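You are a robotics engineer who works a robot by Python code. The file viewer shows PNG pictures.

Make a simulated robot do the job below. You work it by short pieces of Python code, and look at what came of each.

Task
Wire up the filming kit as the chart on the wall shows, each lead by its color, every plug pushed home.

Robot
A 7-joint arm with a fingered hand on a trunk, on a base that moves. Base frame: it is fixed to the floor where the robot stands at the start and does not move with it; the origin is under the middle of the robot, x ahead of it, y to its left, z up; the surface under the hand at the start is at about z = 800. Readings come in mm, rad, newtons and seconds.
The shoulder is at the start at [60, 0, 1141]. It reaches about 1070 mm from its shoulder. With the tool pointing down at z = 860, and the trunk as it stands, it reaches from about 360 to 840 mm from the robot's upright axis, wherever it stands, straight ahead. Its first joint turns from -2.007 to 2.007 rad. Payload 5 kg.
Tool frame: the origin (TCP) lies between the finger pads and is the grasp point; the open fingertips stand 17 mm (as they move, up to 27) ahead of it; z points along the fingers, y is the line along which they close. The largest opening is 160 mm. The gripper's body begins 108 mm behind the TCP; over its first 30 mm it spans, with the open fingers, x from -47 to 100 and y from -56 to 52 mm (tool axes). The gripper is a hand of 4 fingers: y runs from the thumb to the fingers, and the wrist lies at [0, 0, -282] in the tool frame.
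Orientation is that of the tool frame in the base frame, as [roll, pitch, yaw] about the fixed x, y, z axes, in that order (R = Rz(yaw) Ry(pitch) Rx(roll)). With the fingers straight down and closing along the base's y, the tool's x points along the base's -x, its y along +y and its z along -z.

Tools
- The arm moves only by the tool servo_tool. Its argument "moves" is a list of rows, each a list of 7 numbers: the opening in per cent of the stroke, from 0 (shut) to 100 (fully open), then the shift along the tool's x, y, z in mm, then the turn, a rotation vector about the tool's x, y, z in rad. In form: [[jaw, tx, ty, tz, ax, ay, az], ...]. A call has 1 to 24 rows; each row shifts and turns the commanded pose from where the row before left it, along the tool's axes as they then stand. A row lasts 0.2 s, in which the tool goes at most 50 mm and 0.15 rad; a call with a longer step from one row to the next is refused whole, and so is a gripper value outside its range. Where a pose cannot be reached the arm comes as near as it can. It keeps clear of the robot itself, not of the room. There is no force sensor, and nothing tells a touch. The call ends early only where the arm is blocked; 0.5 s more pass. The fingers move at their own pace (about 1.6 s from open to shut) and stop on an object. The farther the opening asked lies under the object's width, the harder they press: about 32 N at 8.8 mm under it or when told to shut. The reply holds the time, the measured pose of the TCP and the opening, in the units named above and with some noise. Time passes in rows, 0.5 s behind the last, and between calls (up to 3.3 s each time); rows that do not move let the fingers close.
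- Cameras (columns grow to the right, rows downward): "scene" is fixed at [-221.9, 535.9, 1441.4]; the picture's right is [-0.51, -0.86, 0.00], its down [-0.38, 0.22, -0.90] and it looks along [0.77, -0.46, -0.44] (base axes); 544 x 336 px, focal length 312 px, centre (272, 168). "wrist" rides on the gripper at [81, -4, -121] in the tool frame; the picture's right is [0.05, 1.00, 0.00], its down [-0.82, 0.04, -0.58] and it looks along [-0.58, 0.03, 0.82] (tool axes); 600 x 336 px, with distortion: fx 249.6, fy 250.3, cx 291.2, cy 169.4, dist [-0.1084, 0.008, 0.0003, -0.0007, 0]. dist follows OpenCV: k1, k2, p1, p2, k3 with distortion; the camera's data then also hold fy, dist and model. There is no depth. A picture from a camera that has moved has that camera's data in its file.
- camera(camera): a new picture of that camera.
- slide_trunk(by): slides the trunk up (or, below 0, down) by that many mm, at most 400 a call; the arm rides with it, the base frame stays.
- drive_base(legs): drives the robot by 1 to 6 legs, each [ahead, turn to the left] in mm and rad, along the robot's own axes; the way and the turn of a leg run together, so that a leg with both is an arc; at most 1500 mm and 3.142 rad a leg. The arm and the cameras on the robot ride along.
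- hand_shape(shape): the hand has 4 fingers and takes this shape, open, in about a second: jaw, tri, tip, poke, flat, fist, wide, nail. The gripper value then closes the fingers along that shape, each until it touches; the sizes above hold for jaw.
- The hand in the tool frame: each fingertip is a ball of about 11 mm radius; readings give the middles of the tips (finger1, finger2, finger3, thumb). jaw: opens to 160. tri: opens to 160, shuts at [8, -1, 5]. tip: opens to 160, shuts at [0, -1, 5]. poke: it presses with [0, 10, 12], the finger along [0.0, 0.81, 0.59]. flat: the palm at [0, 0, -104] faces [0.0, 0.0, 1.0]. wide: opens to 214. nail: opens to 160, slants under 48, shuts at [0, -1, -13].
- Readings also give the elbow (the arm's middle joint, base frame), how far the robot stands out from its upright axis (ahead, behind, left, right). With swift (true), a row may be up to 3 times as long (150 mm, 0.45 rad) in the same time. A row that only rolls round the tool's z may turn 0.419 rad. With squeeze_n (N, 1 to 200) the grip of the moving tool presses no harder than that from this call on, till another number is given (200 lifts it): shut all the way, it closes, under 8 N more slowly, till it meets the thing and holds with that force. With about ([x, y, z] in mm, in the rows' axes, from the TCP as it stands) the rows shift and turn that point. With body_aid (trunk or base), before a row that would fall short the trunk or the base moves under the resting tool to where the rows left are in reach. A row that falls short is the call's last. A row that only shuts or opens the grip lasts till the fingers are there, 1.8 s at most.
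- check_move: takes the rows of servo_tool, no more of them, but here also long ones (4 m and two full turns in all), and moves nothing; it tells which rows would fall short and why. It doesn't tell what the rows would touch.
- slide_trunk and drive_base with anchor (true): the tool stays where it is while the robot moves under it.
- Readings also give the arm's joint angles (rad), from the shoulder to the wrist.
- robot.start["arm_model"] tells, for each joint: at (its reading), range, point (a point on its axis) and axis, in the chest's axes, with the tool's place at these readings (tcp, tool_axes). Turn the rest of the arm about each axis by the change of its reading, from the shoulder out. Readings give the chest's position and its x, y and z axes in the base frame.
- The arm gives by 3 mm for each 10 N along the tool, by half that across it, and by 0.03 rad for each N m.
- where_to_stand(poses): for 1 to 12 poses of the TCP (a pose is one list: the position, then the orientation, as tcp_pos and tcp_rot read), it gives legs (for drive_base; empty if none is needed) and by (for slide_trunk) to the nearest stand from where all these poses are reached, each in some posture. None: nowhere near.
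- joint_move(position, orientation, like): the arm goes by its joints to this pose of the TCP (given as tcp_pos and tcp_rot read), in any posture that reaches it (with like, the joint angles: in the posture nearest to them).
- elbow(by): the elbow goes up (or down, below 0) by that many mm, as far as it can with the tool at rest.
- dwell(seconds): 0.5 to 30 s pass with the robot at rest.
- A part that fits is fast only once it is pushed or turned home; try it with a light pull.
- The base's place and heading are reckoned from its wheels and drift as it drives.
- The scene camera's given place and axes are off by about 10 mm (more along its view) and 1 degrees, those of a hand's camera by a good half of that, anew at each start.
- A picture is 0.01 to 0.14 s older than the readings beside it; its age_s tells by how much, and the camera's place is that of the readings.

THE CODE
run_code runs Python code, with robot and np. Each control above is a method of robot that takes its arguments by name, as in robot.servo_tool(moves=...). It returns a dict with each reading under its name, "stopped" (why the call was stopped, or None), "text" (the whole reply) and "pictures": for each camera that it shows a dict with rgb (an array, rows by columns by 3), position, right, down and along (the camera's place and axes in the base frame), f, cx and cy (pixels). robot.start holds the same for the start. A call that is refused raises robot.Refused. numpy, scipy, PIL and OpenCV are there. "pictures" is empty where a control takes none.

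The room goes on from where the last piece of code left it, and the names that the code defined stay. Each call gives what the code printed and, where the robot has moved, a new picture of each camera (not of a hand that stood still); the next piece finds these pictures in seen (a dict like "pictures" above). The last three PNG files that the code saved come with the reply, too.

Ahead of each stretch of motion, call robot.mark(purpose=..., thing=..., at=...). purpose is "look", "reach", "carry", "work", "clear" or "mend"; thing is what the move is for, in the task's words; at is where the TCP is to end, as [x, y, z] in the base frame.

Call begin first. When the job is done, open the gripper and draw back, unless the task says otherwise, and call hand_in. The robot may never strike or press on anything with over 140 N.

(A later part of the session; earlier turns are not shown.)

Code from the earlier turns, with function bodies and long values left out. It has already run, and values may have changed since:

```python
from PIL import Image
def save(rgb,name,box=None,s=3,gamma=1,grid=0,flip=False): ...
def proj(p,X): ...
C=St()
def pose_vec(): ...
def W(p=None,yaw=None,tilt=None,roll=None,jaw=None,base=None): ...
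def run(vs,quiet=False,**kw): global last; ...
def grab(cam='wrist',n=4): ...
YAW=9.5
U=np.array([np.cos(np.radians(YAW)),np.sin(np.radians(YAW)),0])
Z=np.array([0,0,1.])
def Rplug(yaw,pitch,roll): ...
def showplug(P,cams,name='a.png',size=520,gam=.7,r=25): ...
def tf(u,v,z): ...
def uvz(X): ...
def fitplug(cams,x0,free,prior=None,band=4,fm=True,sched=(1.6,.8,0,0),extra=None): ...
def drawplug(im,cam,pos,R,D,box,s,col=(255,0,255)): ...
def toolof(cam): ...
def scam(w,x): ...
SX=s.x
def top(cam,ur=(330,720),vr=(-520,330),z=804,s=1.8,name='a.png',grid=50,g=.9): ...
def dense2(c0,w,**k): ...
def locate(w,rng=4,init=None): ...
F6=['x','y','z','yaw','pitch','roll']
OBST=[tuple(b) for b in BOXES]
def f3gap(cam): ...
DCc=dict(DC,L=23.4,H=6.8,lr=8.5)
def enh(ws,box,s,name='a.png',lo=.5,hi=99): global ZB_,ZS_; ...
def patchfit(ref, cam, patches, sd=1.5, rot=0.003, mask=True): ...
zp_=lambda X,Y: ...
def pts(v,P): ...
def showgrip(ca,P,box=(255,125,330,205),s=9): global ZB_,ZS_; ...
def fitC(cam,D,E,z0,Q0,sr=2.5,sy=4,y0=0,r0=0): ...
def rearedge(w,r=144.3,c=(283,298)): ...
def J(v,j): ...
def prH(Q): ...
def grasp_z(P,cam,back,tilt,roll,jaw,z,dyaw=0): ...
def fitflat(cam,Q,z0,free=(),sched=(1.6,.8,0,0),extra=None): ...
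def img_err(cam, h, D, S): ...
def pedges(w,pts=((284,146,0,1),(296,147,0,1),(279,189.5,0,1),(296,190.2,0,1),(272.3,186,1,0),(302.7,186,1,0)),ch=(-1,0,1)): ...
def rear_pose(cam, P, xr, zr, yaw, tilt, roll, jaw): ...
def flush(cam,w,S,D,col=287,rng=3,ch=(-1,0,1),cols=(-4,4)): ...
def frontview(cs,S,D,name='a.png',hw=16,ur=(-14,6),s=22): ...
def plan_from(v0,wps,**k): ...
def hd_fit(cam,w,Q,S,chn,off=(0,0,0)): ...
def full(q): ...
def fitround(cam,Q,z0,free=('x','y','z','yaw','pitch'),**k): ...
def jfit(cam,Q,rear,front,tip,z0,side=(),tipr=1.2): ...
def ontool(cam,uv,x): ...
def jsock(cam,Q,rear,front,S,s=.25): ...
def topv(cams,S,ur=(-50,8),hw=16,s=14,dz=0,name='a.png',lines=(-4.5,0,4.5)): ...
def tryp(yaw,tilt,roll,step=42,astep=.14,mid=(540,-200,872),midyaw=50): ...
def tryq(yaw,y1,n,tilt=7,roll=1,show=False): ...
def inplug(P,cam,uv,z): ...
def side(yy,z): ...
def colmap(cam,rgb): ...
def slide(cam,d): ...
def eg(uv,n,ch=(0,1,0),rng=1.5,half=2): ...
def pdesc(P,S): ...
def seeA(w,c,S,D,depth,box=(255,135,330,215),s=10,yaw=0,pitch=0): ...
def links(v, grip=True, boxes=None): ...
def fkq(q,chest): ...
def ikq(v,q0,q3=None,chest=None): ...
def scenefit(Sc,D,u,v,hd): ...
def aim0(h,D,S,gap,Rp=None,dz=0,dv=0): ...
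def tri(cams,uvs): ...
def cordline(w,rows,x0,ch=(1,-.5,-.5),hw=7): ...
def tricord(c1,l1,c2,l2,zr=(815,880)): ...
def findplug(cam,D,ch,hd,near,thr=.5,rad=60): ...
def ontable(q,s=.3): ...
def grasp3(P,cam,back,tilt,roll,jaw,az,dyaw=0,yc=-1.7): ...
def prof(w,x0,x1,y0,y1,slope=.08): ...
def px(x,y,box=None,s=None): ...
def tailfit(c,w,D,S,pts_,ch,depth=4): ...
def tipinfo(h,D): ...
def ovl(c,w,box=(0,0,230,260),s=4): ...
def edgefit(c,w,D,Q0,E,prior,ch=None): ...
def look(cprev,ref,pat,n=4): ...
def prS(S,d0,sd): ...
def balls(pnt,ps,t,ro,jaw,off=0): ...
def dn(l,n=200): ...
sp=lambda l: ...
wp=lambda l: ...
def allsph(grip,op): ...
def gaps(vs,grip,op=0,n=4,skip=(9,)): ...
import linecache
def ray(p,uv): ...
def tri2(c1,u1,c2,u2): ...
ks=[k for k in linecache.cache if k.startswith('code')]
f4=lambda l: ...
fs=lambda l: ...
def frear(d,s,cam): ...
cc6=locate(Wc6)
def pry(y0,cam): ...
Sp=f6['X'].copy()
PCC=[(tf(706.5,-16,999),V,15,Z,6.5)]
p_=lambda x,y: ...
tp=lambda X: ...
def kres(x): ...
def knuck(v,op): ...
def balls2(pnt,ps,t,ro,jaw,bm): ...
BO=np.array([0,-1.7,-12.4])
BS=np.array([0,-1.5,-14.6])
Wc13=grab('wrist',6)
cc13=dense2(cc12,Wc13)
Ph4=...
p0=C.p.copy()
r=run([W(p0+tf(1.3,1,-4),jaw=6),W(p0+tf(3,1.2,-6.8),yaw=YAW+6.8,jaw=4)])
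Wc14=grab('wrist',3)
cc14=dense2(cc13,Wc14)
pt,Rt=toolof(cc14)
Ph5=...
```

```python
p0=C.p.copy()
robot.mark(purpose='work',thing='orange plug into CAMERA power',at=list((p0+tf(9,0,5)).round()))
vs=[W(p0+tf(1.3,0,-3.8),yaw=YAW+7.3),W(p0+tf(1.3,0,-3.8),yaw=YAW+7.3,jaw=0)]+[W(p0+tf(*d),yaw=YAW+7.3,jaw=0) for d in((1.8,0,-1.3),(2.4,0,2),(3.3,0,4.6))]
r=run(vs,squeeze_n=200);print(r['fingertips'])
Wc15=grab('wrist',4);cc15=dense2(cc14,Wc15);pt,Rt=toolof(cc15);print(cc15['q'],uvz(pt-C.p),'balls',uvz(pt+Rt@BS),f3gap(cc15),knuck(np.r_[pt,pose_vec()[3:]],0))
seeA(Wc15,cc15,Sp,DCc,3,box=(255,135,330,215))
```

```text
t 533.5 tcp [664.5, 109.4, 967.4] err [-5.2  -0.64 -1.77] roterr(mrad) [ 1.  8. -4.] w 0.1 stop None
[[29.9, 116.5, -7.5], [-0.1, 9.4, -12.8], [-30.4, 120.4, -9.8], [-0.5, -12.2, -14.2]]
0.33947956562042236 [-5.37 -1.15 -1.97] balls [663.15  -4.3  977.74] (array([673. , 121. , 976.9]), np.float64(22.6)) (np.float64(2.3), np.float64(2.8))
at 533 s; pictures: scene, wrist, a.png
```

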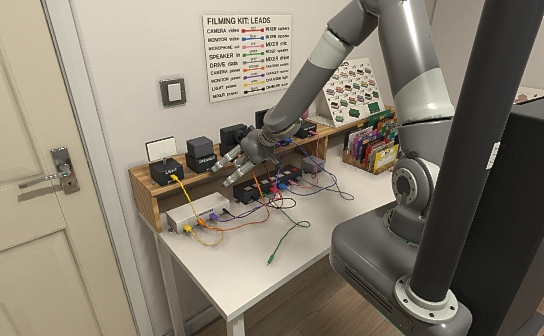

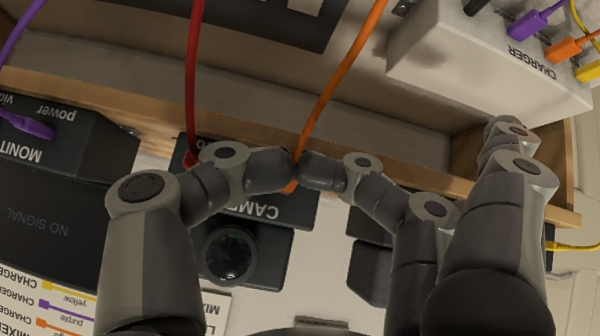

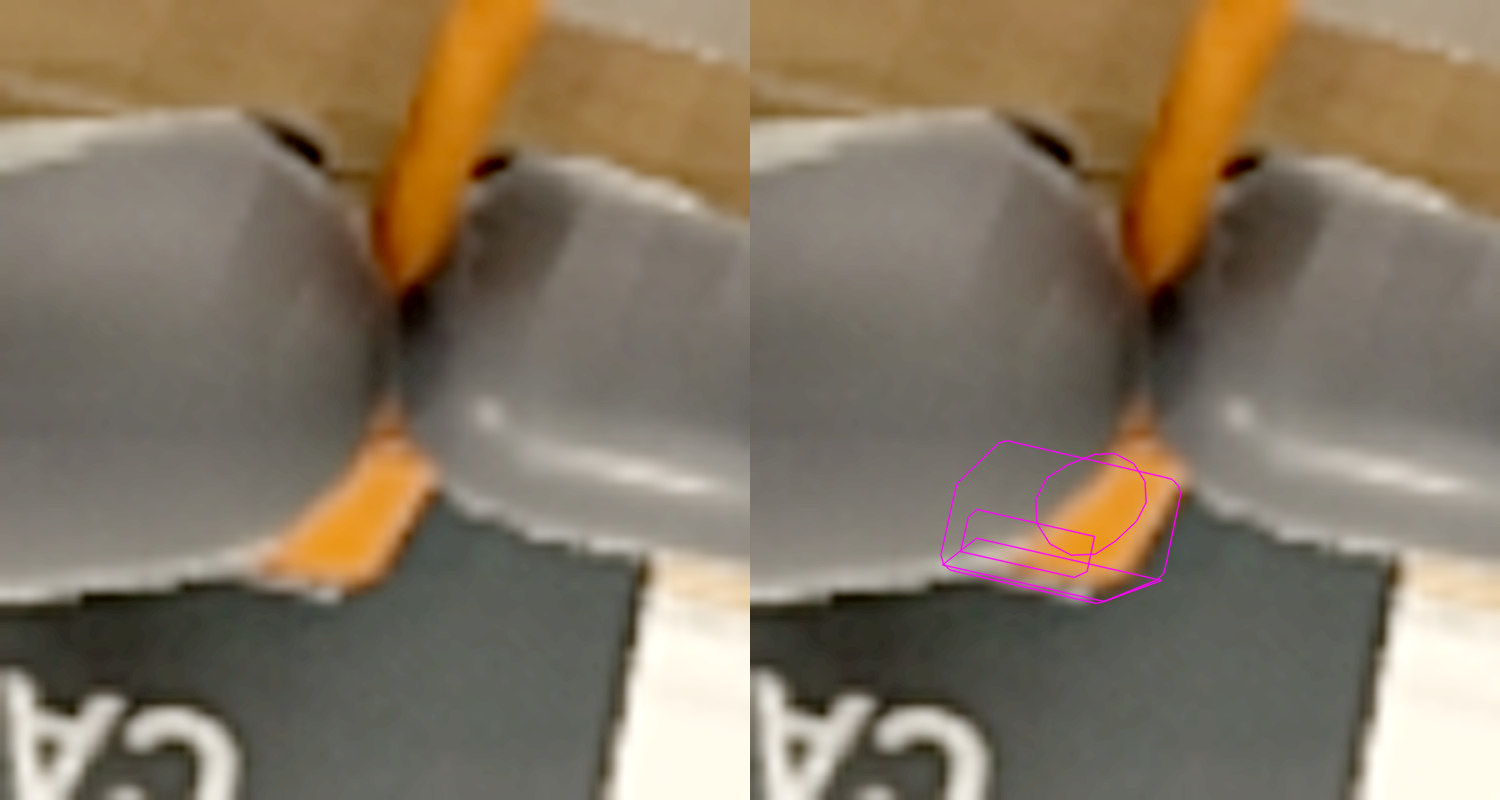

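```python
Wc16=grab('wrist',3);cc16=dense2(cc15,Wc16);print(cc16['dev'],uvz(toolof(cc16)[0]-C.p),uvz(toolof(locate(Wc16))[0]-C.p))
box=(262,145,322,205);s=10;enh([Wc16],box,s);im=np.array(Image.open('a.png'));ims=[]
for pit in(10,14,18):
    R=Rplug(YAW,pit,0);pos=Sp+U*1.5+Z*.4-R[:,0]*6.2;im2=im.copy();drawplug(im2,cc16,pos,R,DCc,box,s);ims.append(im2);print(pit,'rear',uvz(pos-R[:,0]*23.4),'relief end',uvz(pos-R[:,0]*31.9),proj(cc16,pos-R[:,0]*31.9))
Image.fromarray(np.hstack(ims)).save('a.png');pt,Rt=toolof(cc16);bm=np.array([-.3,-1.4,-13.5]);print(uvz(pt+Rt@bm),proj(cc16,pt+Rt@bm),'nail',uvz(pt+Rt@[0,-1.5,1.5]))
save(Wc16['rgb'],'b.png',(150,80,600,300),3,.6)
Sc=scam(grab('scene',6),SX);save(Sc['rgb'],'c.png',(215,130,285,190),16,.6)
```

```text
code3:21: RuntimeWarning: invalid value encountered in divide
  x=c[...,0]/c[...,2]; y=c[...,1]/c[...,2]
[ 0.01 -0.01  0.01] [-5.37 -1.16 -1.96] [-5.85 -1.22 -1.97]
10 rear [678.87  -1.99 978.35] relief end [670.5   -1.99 976.87] [292.3  173.28]
14 rear [679.3   -1.99 976.33] relief end [671.06  -1.99 974.27] [293.07 169.03]
18 rear [679.87  -1.99 974.34] relief end [671.79  -1.99 971.72] [293.77 164.96]
[664.13  -4.18 977.16] [290.21 171.23] nail [674.55  -4.67 966.39]
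at 533 s; pictures: a.png, b.png, c.png
```

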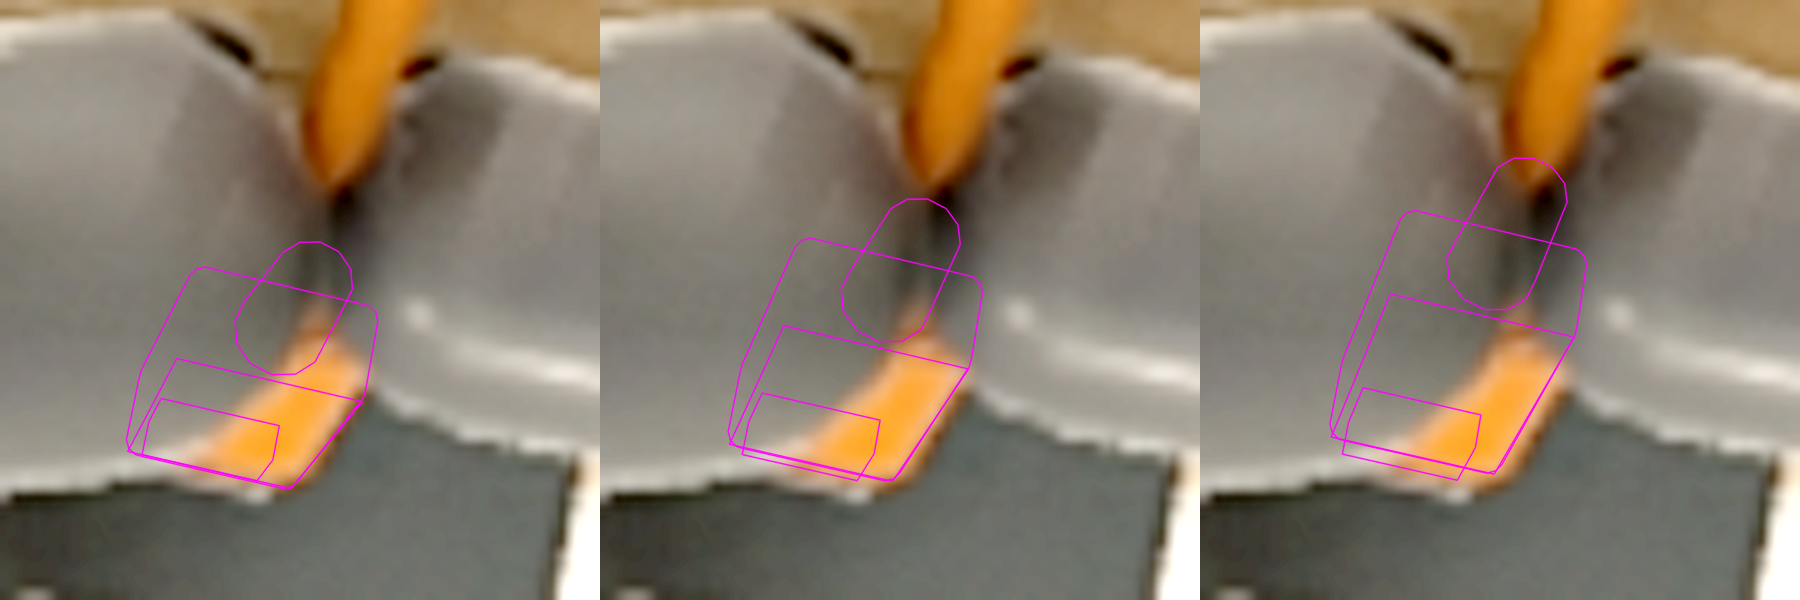

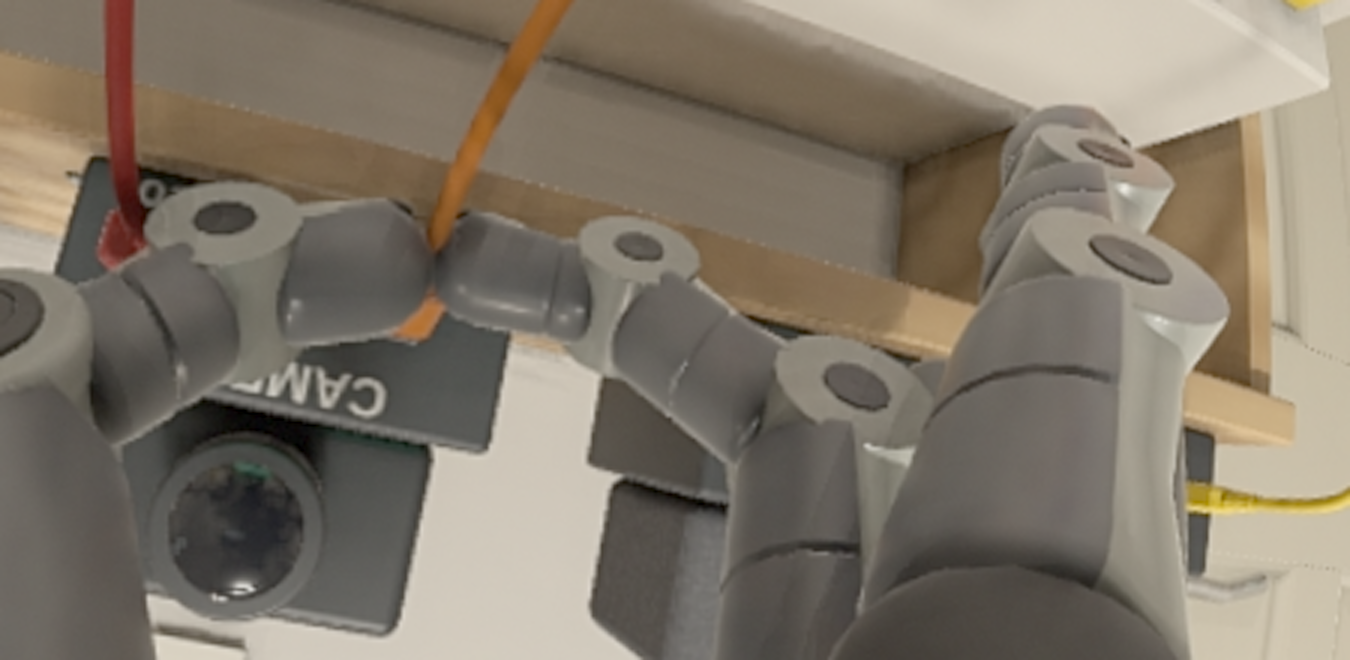

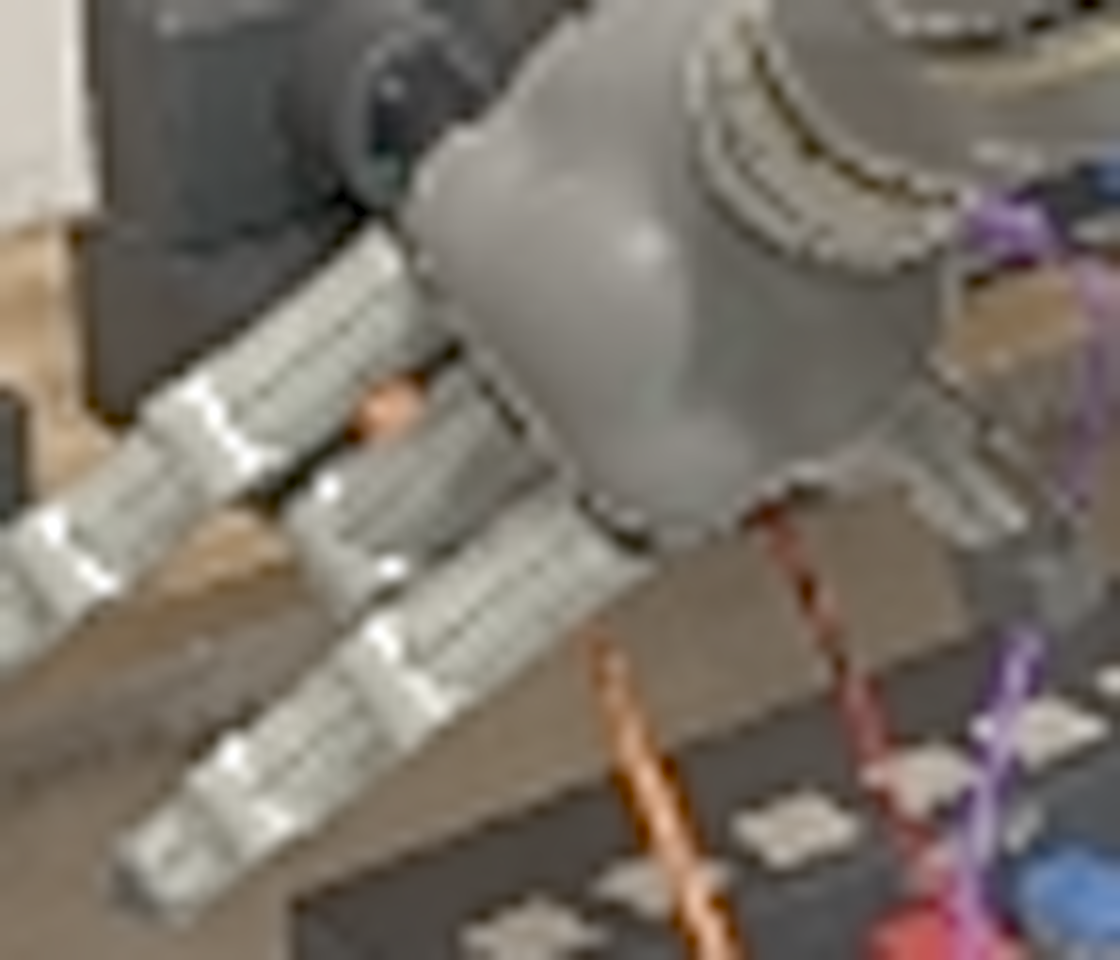

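```python
p0=C.p.copy()
r=run([W(p0+tf(-1.5,.3,2.5)),W(p0+tf(-2,.5,5.5)),W(p0+tf(-2,.5,7))]);print(r['fingertips'])
Wc17=grab('wrist',4);cc17=dense2(cc16,Wc17);pt,Rt=toolof(cc17);print(cc17['q'],uvz(pt-C.p),uvz(toolof(locate(Wc17))[0]-C.p),'balls',uvz(pt+Rt@bm),f3gap(cc17))
def trio(w,c,pits,d=1.5,box=(262,145,322,205),s=10):
    enh([w],box,s);im=np.array(Image.open('a.png'));ims=[im]
    for pit in pits:
        R=Rplug(YAW,pit,0);pos=Sp+U*d+Z*.03*pit-R[:,0]*6.2;im2=im.copy();drawplug(im2,c,pos,R,DCc,box,s);ims.append(im2)
    Image.fromarray(np.hstack(ims)).save('a.png')
trio(Wc17,cc17,(0,6))
```

```text
t 534.6 tcp [662.6, 108.4, 974.7] err [-5.04 -1.8  -1.47] roterr(mrad) [ 1.  8. -6.] w 0.1 stop None
[[30.3, 112.0, -5.2], [0.1, 9.1, -11.7], [-29.6, 107.5, -2.4], [-0.5, -12.2, -14.2]]
0.47053807973861694 [-4.92 -0.87 -2.07] [-5.38 -0.89 -2.34] balls [662.57  -3.37 984.05] (array([677.9, 108.8, 979.9]), np.float64(17.7))
at 535 s; pictures: scene, wrist, a.png
```

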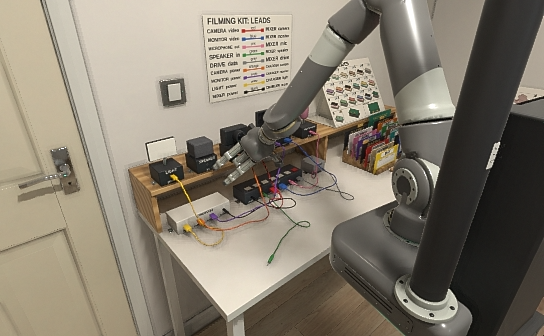

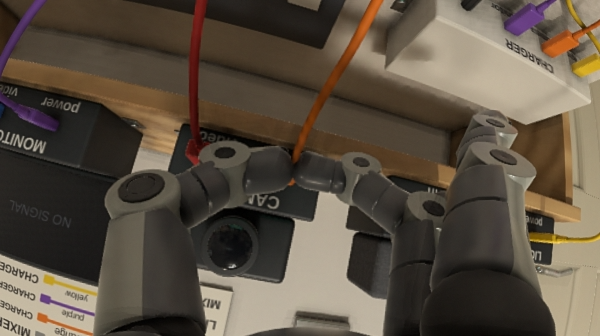

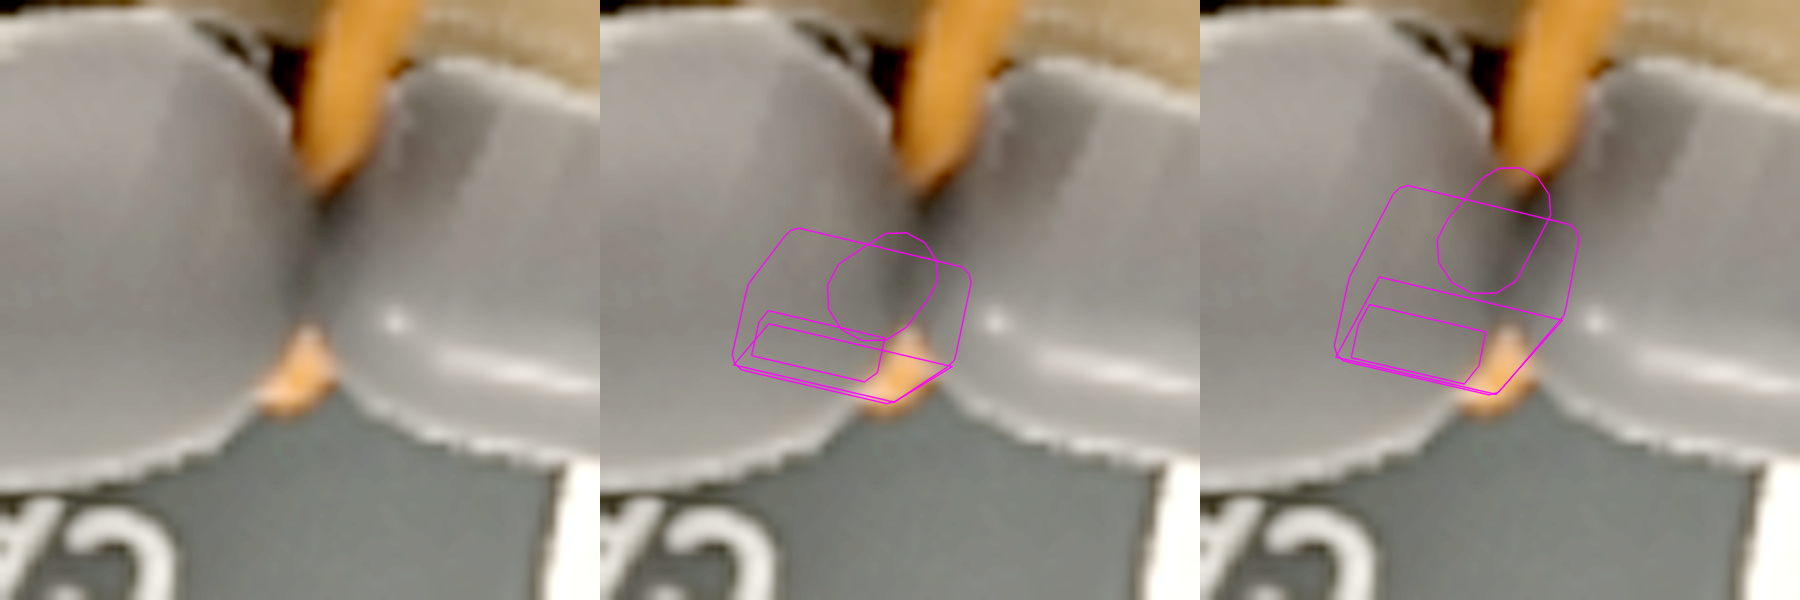

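```python
p0=C.p.copy()
r=run([W(p0+tf(.5,0,1.6)),W(p0+tf(3,0,1.8)),W(p0+tf(6,0,1.8))]);print(r['fingertips'])
Wc18=grab('wrist',4);cc18=dense2(cc17,Wc18);pt,Rt=toolof(cc18);print(cc18['q'],uvz(pt-C.p),uvz(toolof(locate(Wc18))[0]-C.p),'balls',uvz(pt+Rt@bm),f3gap(cc18),knuck(np.r_[pt,pose_vec()[3:]],1))
trio(Wc18,cc18,(0,4),d=5)
```

```text
t 535.9 tcp [668.5, 109.5, 976.8] err [-5.06 -1.69 -1.17] roterr(mrad) [ 0. 10. -4.] w 0.1 stop None
[[29.8, 107.2, -2.3], [0.4, 8.3, -13.3], [-30.1, 99.9, 1.3], [-0.5, -12.2, -14.2]]
0.3864102065563202 [-6.72 -1.27 -2.19] [-6.23 -2.23 -2.31] balls [666.79  -3.79 985.74] (array([685.9, 101. , 980.5]), np.float64(9.7)) (np.float64(4.1), np.float64(2.5))
at 536 s; pictures: scene, wrist, a.png
```

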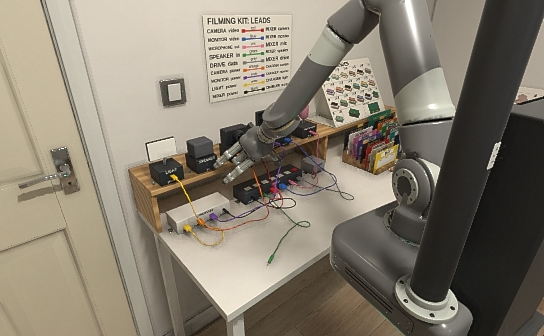

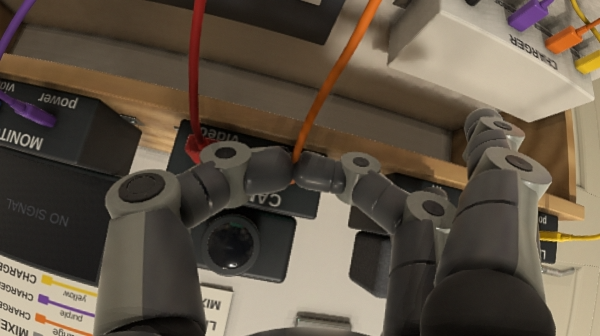

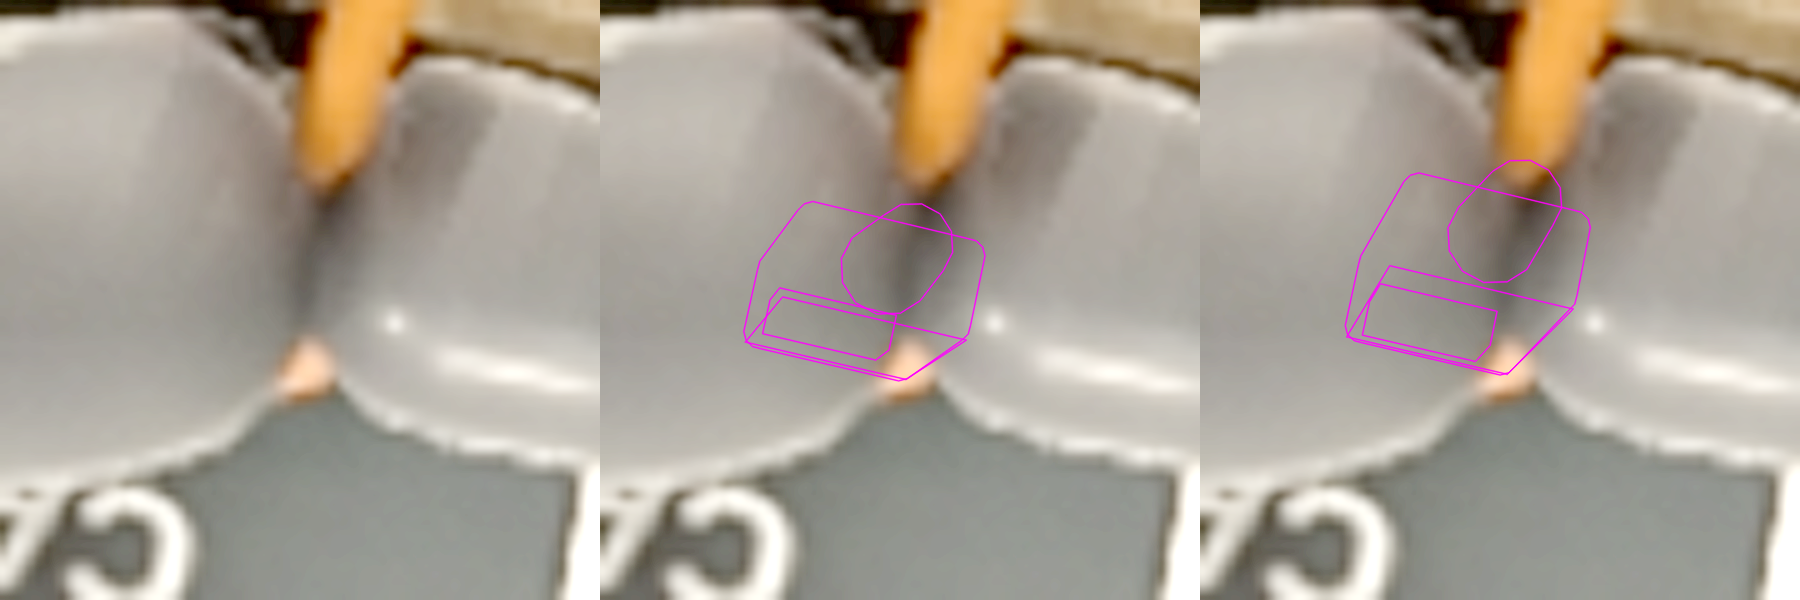

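```python
p0=C.p.copy()
r=run([W(p0+tf(1.6,.4,0)),W(p0+tf(3.2,.7,.1))]);print(r['fingertips'])
Wc19=grab('wrist',4);cc19=dense2(cc18,Wc19);pt,Rt=toolof(cc19);print(cc19['q'],uvz(pt-C.p),uvz(toolof(locate(Wc19))[0]-C.p),'balls',uvz(pt+Rt@bm),f3gap(cc19),knuck(np.r_[pt,pose_vec()[3:]],1))
trio(Wc19,cc19,(0,4),d=6.2)
```

```text
t 536.7 tcp [668.8, 109.3, 976.5] err [-7.8  -3.11 -1.57] roterr(mrad) [ 1. 12. -6.] w 0.1 stop None
[[30.0, 98.0, 4.5], [0.4, 8.3, -13.3], [-29.9, 95.1, 4.4], [-0.5, -12.2, -14.2]]
0.2491532266139984 [-9.63 -2.17 -2.59] [-9.15 -3.11 -2.67] balls [667.07  -3.98 985.44] (array([688.8,  96. , 978.6]), np.float64(6.8)) (np.float64(3.6), np.float64(2.2))
at 537 s; pictures: scene, wrist, a.png
```

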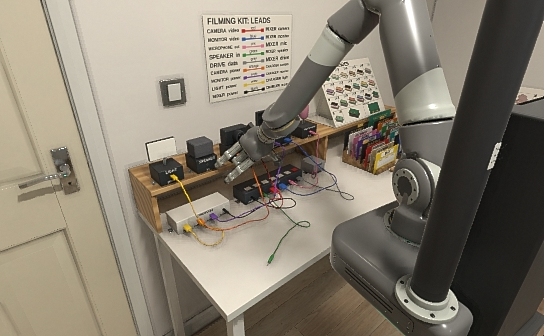

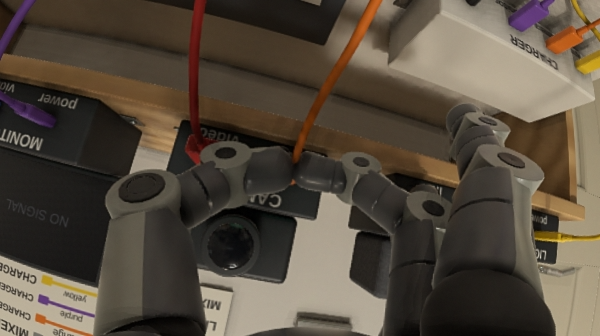

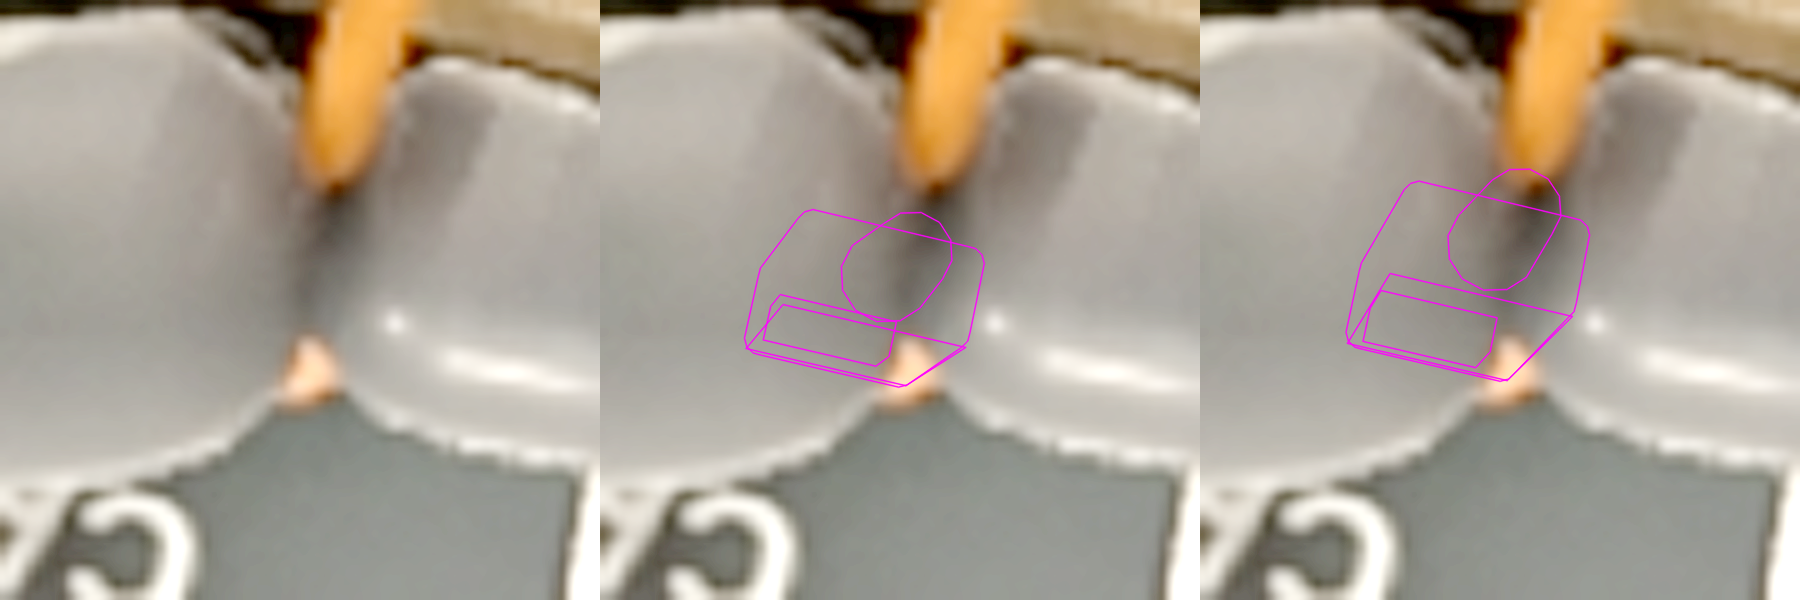

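```python
p0=C.p.copy();a=W(p0+tf(-7.5,-1.8,-1.6));b=W(p0+tf(-8.5,-.3,-.8),jaw=6);c_=W(p0+tf(-17,0,9),jaw=6);d_=W(p0+tf(-32,4,27),YAW+12,32,-3,8)
robot.mark(purpose='clear',thing='orange lead',at=list(d_[:3].round()))
r=run([a,b,b,c_]+plan_from(c_,[d_],ease=False,astep=.13))
Wc20=grab('wrist',8);cc20=locate(Wc20);print(cc20['n'],uvz(toolof(cc20)[0]-C.p));cc20=patchfit(cc6,cc20,PCC,mask=False,rot=.002,sd=.8);print(cc20['ncc'],uvz(toolof(cc20)[0]-C.p))
P_=fitplug([cc20],dict(DCc,**dict(zip('xyz',Sp)),yaw=YAW,pitch=0,roll=0),F6,prior=lambda q:prS(Sp,6,3)(q)+[q['pitch']/1.],sched=(1.2,.6,0,0));pdesc(P_,Sp)
c0=proj(cc20,Sp-U*12);seeA(Wc20,cc20,Sp,DCc,6.2,box=(int(c0[0])-28,int(c0[1])-28,int(c0[0])+28,int(c0[1])+28),s=12)
Sc=scam(grab('scene',8),SX);top(Sc,name='b.png',ur=(280,740),vr=(-330,330),s=2)
```

```text
t 539.4 tcp [644.5, 111.4, 1006.7] err [0.12 0.32 1.63] roterr(mrad) [-1.  2.  4.] w 12.6 stop None
2 [-1.31 -1.23  0.67]
[0.18] [-0.83 -5.93 -0.15]
front [-7.94  0.46 -0.63] tip [-1.81  1.22 -0.15] rear [675.44  -4.41 980.63] yaw 7.1 pitch 4.5 roll -6.9
at 539 s; pictures: scene, wrist, a.png, b.png
```

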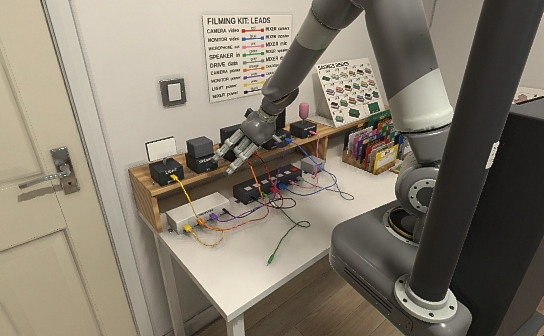

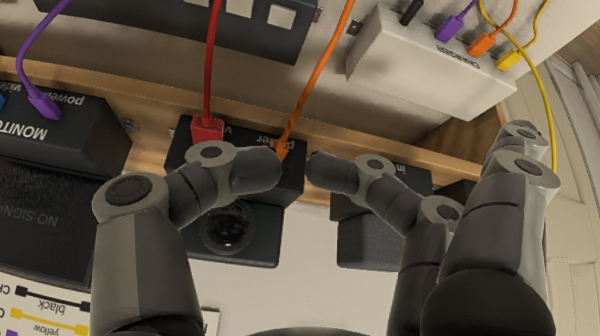

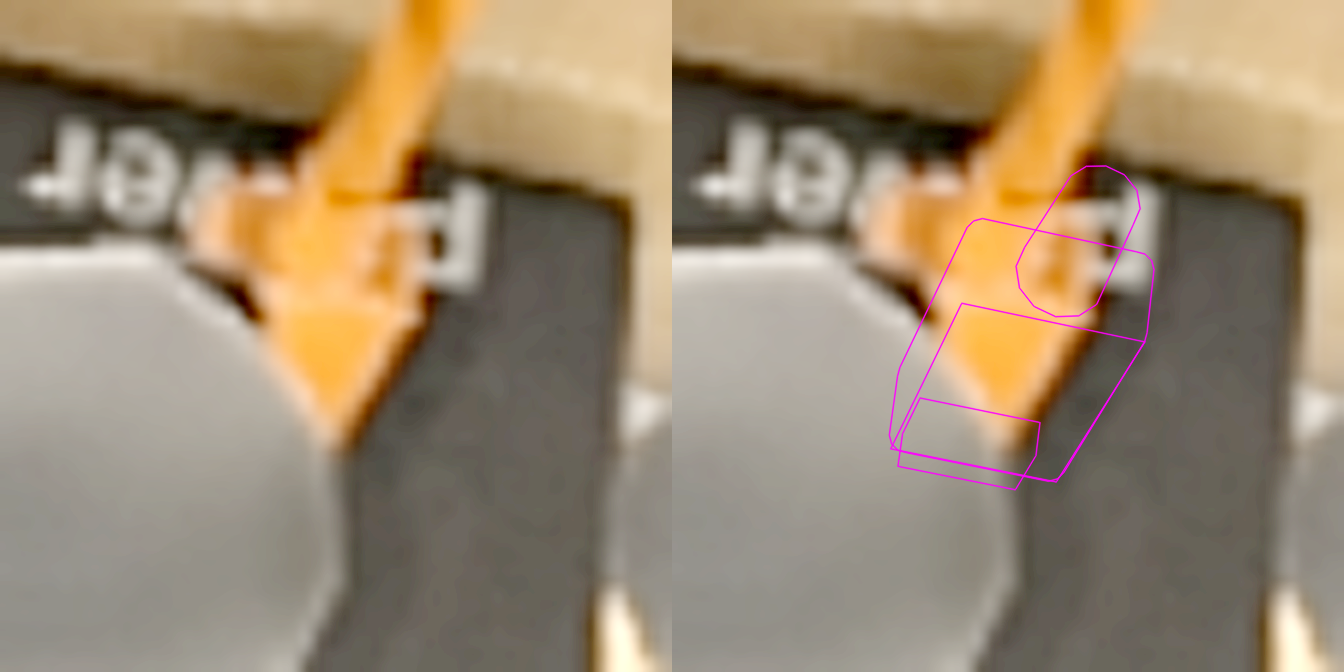

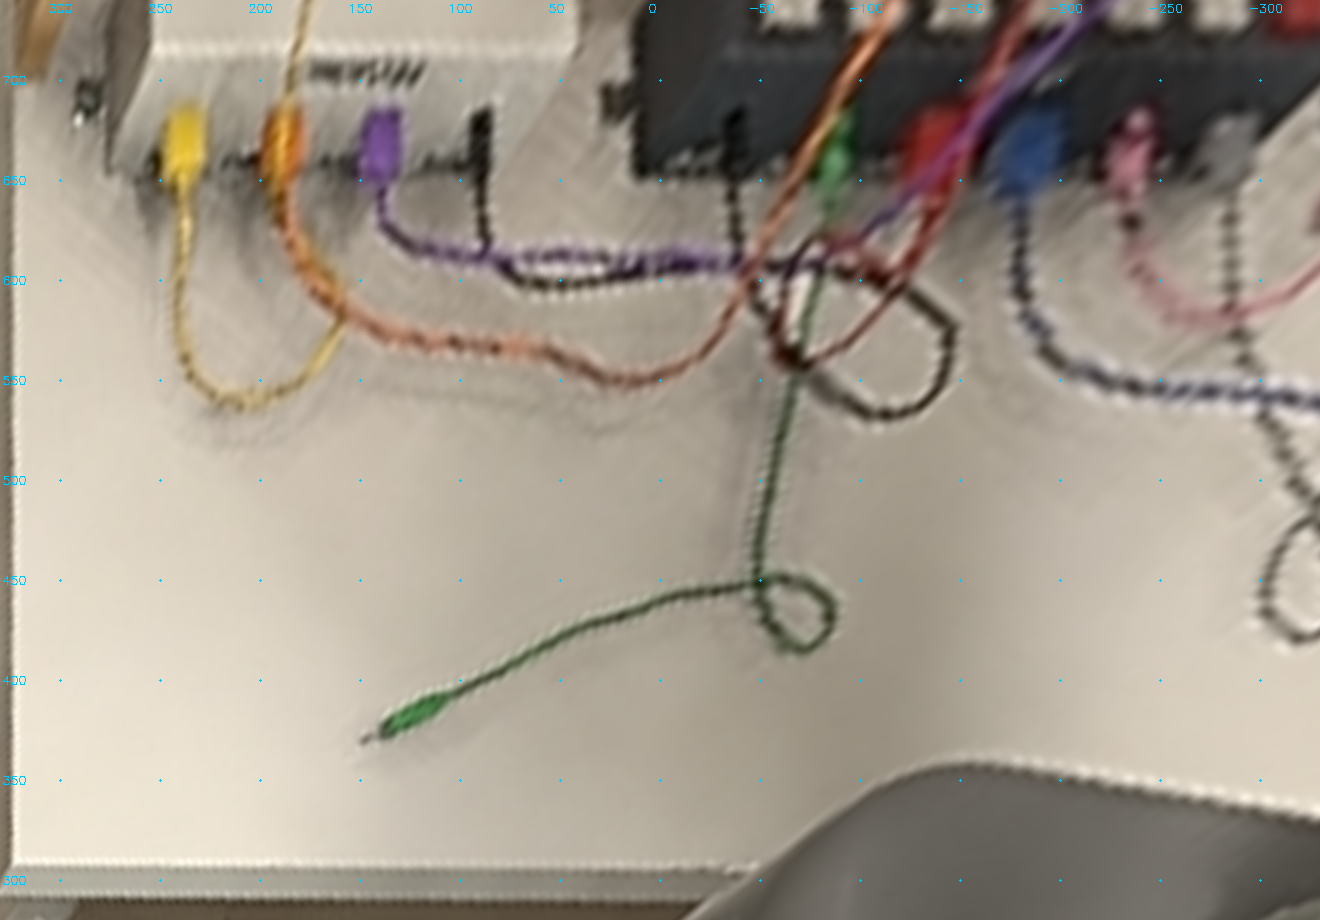

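```python
OBST.append((674,706.7,-8.1,4.1,979.8,986.8))
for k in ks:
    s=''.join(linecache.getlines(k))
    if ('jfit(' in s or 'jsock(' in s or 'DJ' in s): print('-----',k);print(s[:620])
```

```text
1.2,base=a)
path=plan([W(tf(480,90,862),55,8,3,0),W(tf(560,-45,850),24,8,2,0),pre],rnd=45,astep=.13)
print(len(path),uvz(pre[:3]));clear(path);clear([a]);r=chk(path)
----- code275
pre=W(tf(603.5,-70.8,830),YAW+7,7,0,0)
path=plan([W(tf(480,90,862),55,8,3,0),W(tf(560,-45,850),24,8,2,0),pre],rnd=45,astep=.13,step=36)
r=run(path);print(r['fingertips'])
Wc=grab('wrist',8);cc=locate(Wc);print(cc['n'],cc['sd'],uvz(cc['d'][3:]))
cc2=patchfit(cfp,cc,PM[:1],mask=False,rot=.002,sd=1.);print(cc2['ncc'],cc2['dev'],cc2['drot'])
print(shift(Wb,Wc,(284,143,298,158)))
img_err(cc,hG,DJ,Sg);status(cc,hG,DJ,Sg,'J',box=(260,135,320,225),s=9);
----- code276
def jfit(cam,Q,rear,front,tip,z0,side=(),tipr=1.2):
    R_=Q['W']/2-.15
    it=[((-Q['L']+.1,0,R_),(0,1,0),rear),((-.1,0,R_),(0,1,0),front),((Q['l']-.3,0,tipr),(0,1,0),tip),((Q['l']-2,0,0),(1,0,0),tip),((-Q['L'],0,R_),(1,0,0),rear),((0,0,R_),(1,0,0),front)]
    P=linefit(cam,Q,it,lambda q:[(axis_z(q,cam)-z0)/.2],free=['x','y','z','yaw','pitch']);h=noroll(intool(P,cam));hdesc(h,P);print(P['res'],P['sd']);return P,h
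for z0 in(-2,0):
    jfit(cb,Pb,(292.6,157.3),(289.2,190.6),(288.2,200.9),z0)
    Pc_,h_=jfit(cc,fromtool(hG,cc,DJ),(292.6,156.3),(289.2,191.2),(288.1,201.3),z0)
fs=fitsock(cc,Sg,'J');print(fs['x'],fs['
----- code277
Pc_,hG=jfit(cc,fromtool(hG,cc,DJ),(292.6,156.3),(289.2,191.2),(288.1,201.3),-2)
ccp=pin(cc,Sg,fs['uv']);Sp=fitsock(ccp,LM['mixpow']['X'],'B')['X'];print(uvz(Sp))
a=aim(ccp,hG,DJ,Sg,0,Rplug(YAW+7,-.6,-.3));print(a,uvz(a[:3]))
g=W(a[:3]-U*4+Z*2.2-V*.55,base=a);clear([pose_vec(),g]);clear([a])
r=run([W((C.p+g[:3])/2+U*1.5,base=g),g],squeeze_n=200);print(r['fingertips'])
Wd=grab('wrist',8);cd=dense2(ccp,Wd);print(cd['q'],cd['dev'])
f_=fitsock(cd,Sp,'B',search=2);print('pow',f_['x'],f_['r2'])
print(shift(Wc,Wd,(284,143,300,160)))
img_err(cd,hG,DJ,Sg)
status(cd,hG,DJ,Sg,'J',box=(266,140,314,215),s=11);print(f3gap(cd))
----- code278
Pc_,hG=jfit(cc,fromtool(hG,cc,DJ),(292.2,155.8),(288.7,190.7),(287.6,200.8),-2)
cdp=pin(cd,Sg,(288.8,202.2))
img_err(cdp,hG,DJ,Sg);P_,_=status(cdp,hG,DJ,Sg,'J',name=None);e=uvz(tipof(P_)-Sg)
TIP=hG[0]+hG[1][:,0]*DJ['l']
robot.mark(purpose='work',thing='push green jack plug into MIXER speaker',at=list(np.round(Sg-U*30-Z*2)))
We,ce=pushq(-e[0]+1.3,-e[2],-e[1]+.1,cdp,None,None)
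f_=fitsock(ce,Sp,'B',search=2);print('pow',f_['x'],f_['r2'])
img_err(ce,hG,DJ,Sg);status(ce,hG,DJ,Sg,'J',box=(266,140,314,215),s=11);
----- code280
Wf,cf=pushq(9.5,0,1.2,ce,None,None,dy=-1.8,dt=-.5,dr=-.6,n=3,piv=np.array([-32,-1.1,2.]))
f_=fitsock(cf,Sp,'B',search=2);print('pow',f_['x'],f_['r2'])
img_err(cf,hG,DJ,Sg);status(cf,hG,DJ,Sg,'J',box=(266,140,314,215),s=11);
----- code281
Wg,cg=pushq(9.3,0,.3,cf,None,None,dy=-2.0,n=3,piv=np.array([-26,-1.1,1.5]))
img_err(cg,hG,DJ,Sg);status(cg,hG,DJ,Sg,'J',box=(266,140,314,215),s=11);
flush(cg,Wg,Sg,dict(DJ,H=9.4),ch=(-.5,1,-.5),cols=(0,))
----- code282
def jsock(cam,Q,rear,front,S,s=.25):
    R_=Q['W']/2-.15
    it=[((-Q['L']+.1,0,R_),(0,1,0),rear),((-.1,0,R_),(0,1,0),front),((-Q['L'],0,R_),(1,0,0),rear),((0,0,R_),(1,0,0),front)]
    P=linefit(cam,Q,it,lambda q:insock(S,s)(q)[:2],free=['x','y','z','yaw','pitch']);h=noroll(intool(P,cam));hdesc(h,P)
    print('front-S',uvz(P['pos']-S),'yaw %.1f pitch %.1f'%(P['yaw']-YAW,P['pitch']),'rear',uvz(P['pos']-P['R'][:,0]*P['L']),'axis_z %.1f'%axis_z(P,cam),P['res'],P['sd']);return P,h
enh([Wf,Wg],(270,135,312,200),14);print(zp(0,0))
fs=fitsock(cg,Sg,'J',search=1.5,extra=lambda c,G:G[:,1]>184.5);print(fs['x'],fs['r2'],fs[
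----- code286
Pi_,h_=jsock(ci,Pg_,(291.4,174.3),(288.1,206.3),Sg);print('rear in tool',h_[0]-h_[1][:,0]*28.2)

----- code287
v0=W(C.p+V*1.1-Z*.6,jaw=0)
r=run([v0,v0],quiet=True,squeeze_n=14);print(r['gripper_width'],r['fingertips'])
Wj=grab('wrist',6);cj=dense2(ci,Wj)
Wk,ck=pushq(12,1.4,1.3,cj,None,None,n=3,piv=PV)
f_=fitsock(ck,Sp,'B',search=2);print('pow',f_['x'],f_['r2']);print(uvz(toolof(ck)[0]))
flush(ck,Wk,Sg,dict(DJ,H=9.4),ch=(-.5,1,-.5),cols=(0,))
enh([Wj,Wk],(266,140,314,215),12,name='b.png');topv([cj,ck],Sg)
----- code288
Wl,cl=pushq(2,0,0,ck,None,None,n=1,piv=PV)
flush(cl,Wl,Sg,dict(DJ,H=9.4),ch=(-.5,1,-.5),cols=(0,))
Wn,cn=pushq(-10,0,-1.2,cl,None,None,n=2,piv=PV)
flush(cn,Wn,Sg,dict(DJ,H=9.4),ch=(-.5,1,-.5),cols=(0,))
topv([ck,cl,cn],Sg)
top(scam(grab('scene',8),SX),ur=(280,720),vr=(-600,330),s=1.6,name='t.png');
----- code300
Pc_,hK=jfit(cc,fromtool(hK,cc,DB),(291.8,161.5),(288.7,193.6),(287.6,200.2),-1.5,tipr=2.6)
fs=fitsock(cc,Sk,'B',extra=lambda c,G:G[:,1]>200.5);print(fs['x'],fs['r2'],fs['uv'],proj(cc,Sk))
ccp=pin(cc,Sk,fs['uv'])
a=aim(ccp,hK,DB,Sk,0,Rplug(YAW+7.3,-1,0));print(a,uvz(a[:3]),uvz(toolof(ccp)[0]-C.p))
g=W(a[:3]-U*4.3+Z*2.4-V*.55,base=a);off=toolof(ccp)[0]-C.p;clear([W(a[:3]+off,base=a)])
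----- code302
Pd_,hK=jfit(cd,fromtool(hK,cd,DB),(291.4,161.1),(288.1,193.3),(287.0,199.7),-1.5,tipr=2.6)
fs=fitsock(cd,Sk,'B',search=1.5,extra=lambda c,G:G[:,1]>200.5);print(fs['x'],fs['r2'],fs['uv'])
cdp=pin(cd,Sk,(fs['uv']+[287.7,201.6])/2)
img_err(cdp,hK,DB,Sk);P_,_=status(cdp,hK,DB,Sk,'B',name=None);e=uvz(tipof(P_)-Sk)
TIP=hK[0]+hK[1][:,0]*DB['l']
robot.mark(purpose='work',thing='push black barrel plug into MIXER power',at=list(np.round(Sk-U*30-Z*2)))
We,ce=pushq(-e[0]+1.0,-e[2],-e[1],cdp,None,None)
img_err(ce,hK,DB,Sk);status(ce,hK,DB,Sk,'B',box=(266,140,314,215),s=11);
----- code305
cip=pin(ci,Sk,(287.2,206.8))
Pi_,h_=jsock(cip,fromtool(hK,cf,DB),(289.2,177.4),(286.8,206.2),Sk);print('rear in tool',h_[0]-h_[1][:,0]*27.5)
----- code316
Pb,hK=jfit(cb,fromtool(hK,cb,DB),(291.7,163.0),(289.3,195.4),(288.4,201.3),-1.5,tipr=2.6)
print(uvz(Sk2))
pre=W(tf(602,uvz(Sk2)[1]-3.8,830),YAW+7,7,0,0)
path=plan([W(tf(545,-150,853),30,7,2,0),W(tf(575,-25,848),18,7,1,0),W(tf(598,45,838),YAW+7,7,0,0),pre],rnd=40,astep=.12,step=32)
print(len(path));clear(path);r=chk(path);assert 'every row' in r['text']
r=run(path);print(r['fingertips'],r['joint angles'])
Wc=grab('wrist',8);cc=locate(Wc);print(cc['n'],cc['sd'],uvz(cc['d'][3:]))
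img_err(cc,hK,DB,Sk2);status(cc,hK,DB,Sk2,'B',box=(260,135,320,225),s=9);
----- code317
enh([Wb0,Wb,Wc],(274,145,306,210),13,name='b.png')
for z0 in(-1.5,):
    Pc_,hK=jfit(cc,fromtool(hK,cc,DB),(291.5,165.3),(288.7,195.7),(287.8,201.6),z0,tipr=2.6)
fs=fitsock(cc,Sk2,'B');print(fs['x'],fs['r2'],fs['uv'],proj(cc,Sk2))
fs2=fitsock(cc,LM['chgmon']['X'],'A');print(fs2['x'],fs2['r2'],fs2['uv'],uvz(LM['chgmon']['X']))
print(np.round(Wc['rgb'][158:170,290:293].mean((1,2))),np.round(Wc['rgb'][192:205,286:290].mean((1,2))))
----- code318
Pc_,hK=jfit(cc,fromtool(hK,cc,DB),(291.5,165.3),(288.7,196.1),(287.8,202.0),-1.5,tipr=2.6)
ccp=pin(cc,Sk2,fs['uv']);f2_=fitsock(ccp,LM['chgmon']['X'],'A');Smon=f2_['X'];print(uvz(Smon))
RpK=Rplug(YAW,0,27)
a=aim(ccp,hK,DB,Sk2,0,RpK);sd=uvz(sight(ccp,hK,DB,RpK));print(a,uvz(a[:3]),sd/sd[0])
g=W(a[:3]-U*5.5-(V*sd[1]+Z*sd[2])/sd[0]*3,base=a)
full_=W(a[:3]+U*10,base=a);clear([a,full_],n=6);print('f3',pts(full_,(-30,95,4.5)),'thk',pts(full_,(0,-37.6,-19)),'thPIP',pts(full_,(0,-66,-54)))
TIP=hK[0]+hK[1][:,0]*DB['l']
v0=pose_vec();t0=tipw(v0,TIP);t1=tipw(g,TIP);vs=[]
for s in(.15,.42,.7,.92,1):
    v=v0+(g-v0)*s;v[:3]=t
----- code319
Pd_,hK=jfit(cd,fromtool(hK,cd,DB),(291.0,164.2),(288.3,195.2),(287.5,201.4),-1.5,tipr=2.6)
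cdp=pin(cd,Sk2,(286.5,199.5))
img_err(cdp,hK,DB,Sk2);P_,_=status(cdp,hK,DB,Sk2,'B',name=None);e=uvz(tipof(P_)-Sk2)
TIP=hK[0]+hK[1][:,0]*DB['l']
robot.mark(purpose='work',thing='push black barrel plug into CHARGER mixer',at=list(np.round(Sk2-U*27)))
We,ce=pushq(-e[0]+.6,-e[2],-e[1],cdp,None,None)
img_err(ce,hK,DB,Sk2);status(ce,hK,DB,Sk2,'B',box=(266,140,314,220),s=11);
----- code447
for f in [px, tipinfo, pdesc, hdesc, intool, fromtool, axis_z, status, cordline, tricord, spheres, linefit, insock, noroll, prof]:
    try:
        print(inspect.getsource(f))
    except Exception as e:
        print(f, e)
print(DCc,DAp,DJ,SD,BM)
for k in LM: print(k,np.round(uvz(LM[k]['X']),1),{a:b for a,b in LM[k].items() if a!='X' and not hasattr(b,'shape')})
at 539 s; pictures: none, as the robot has not moved
```

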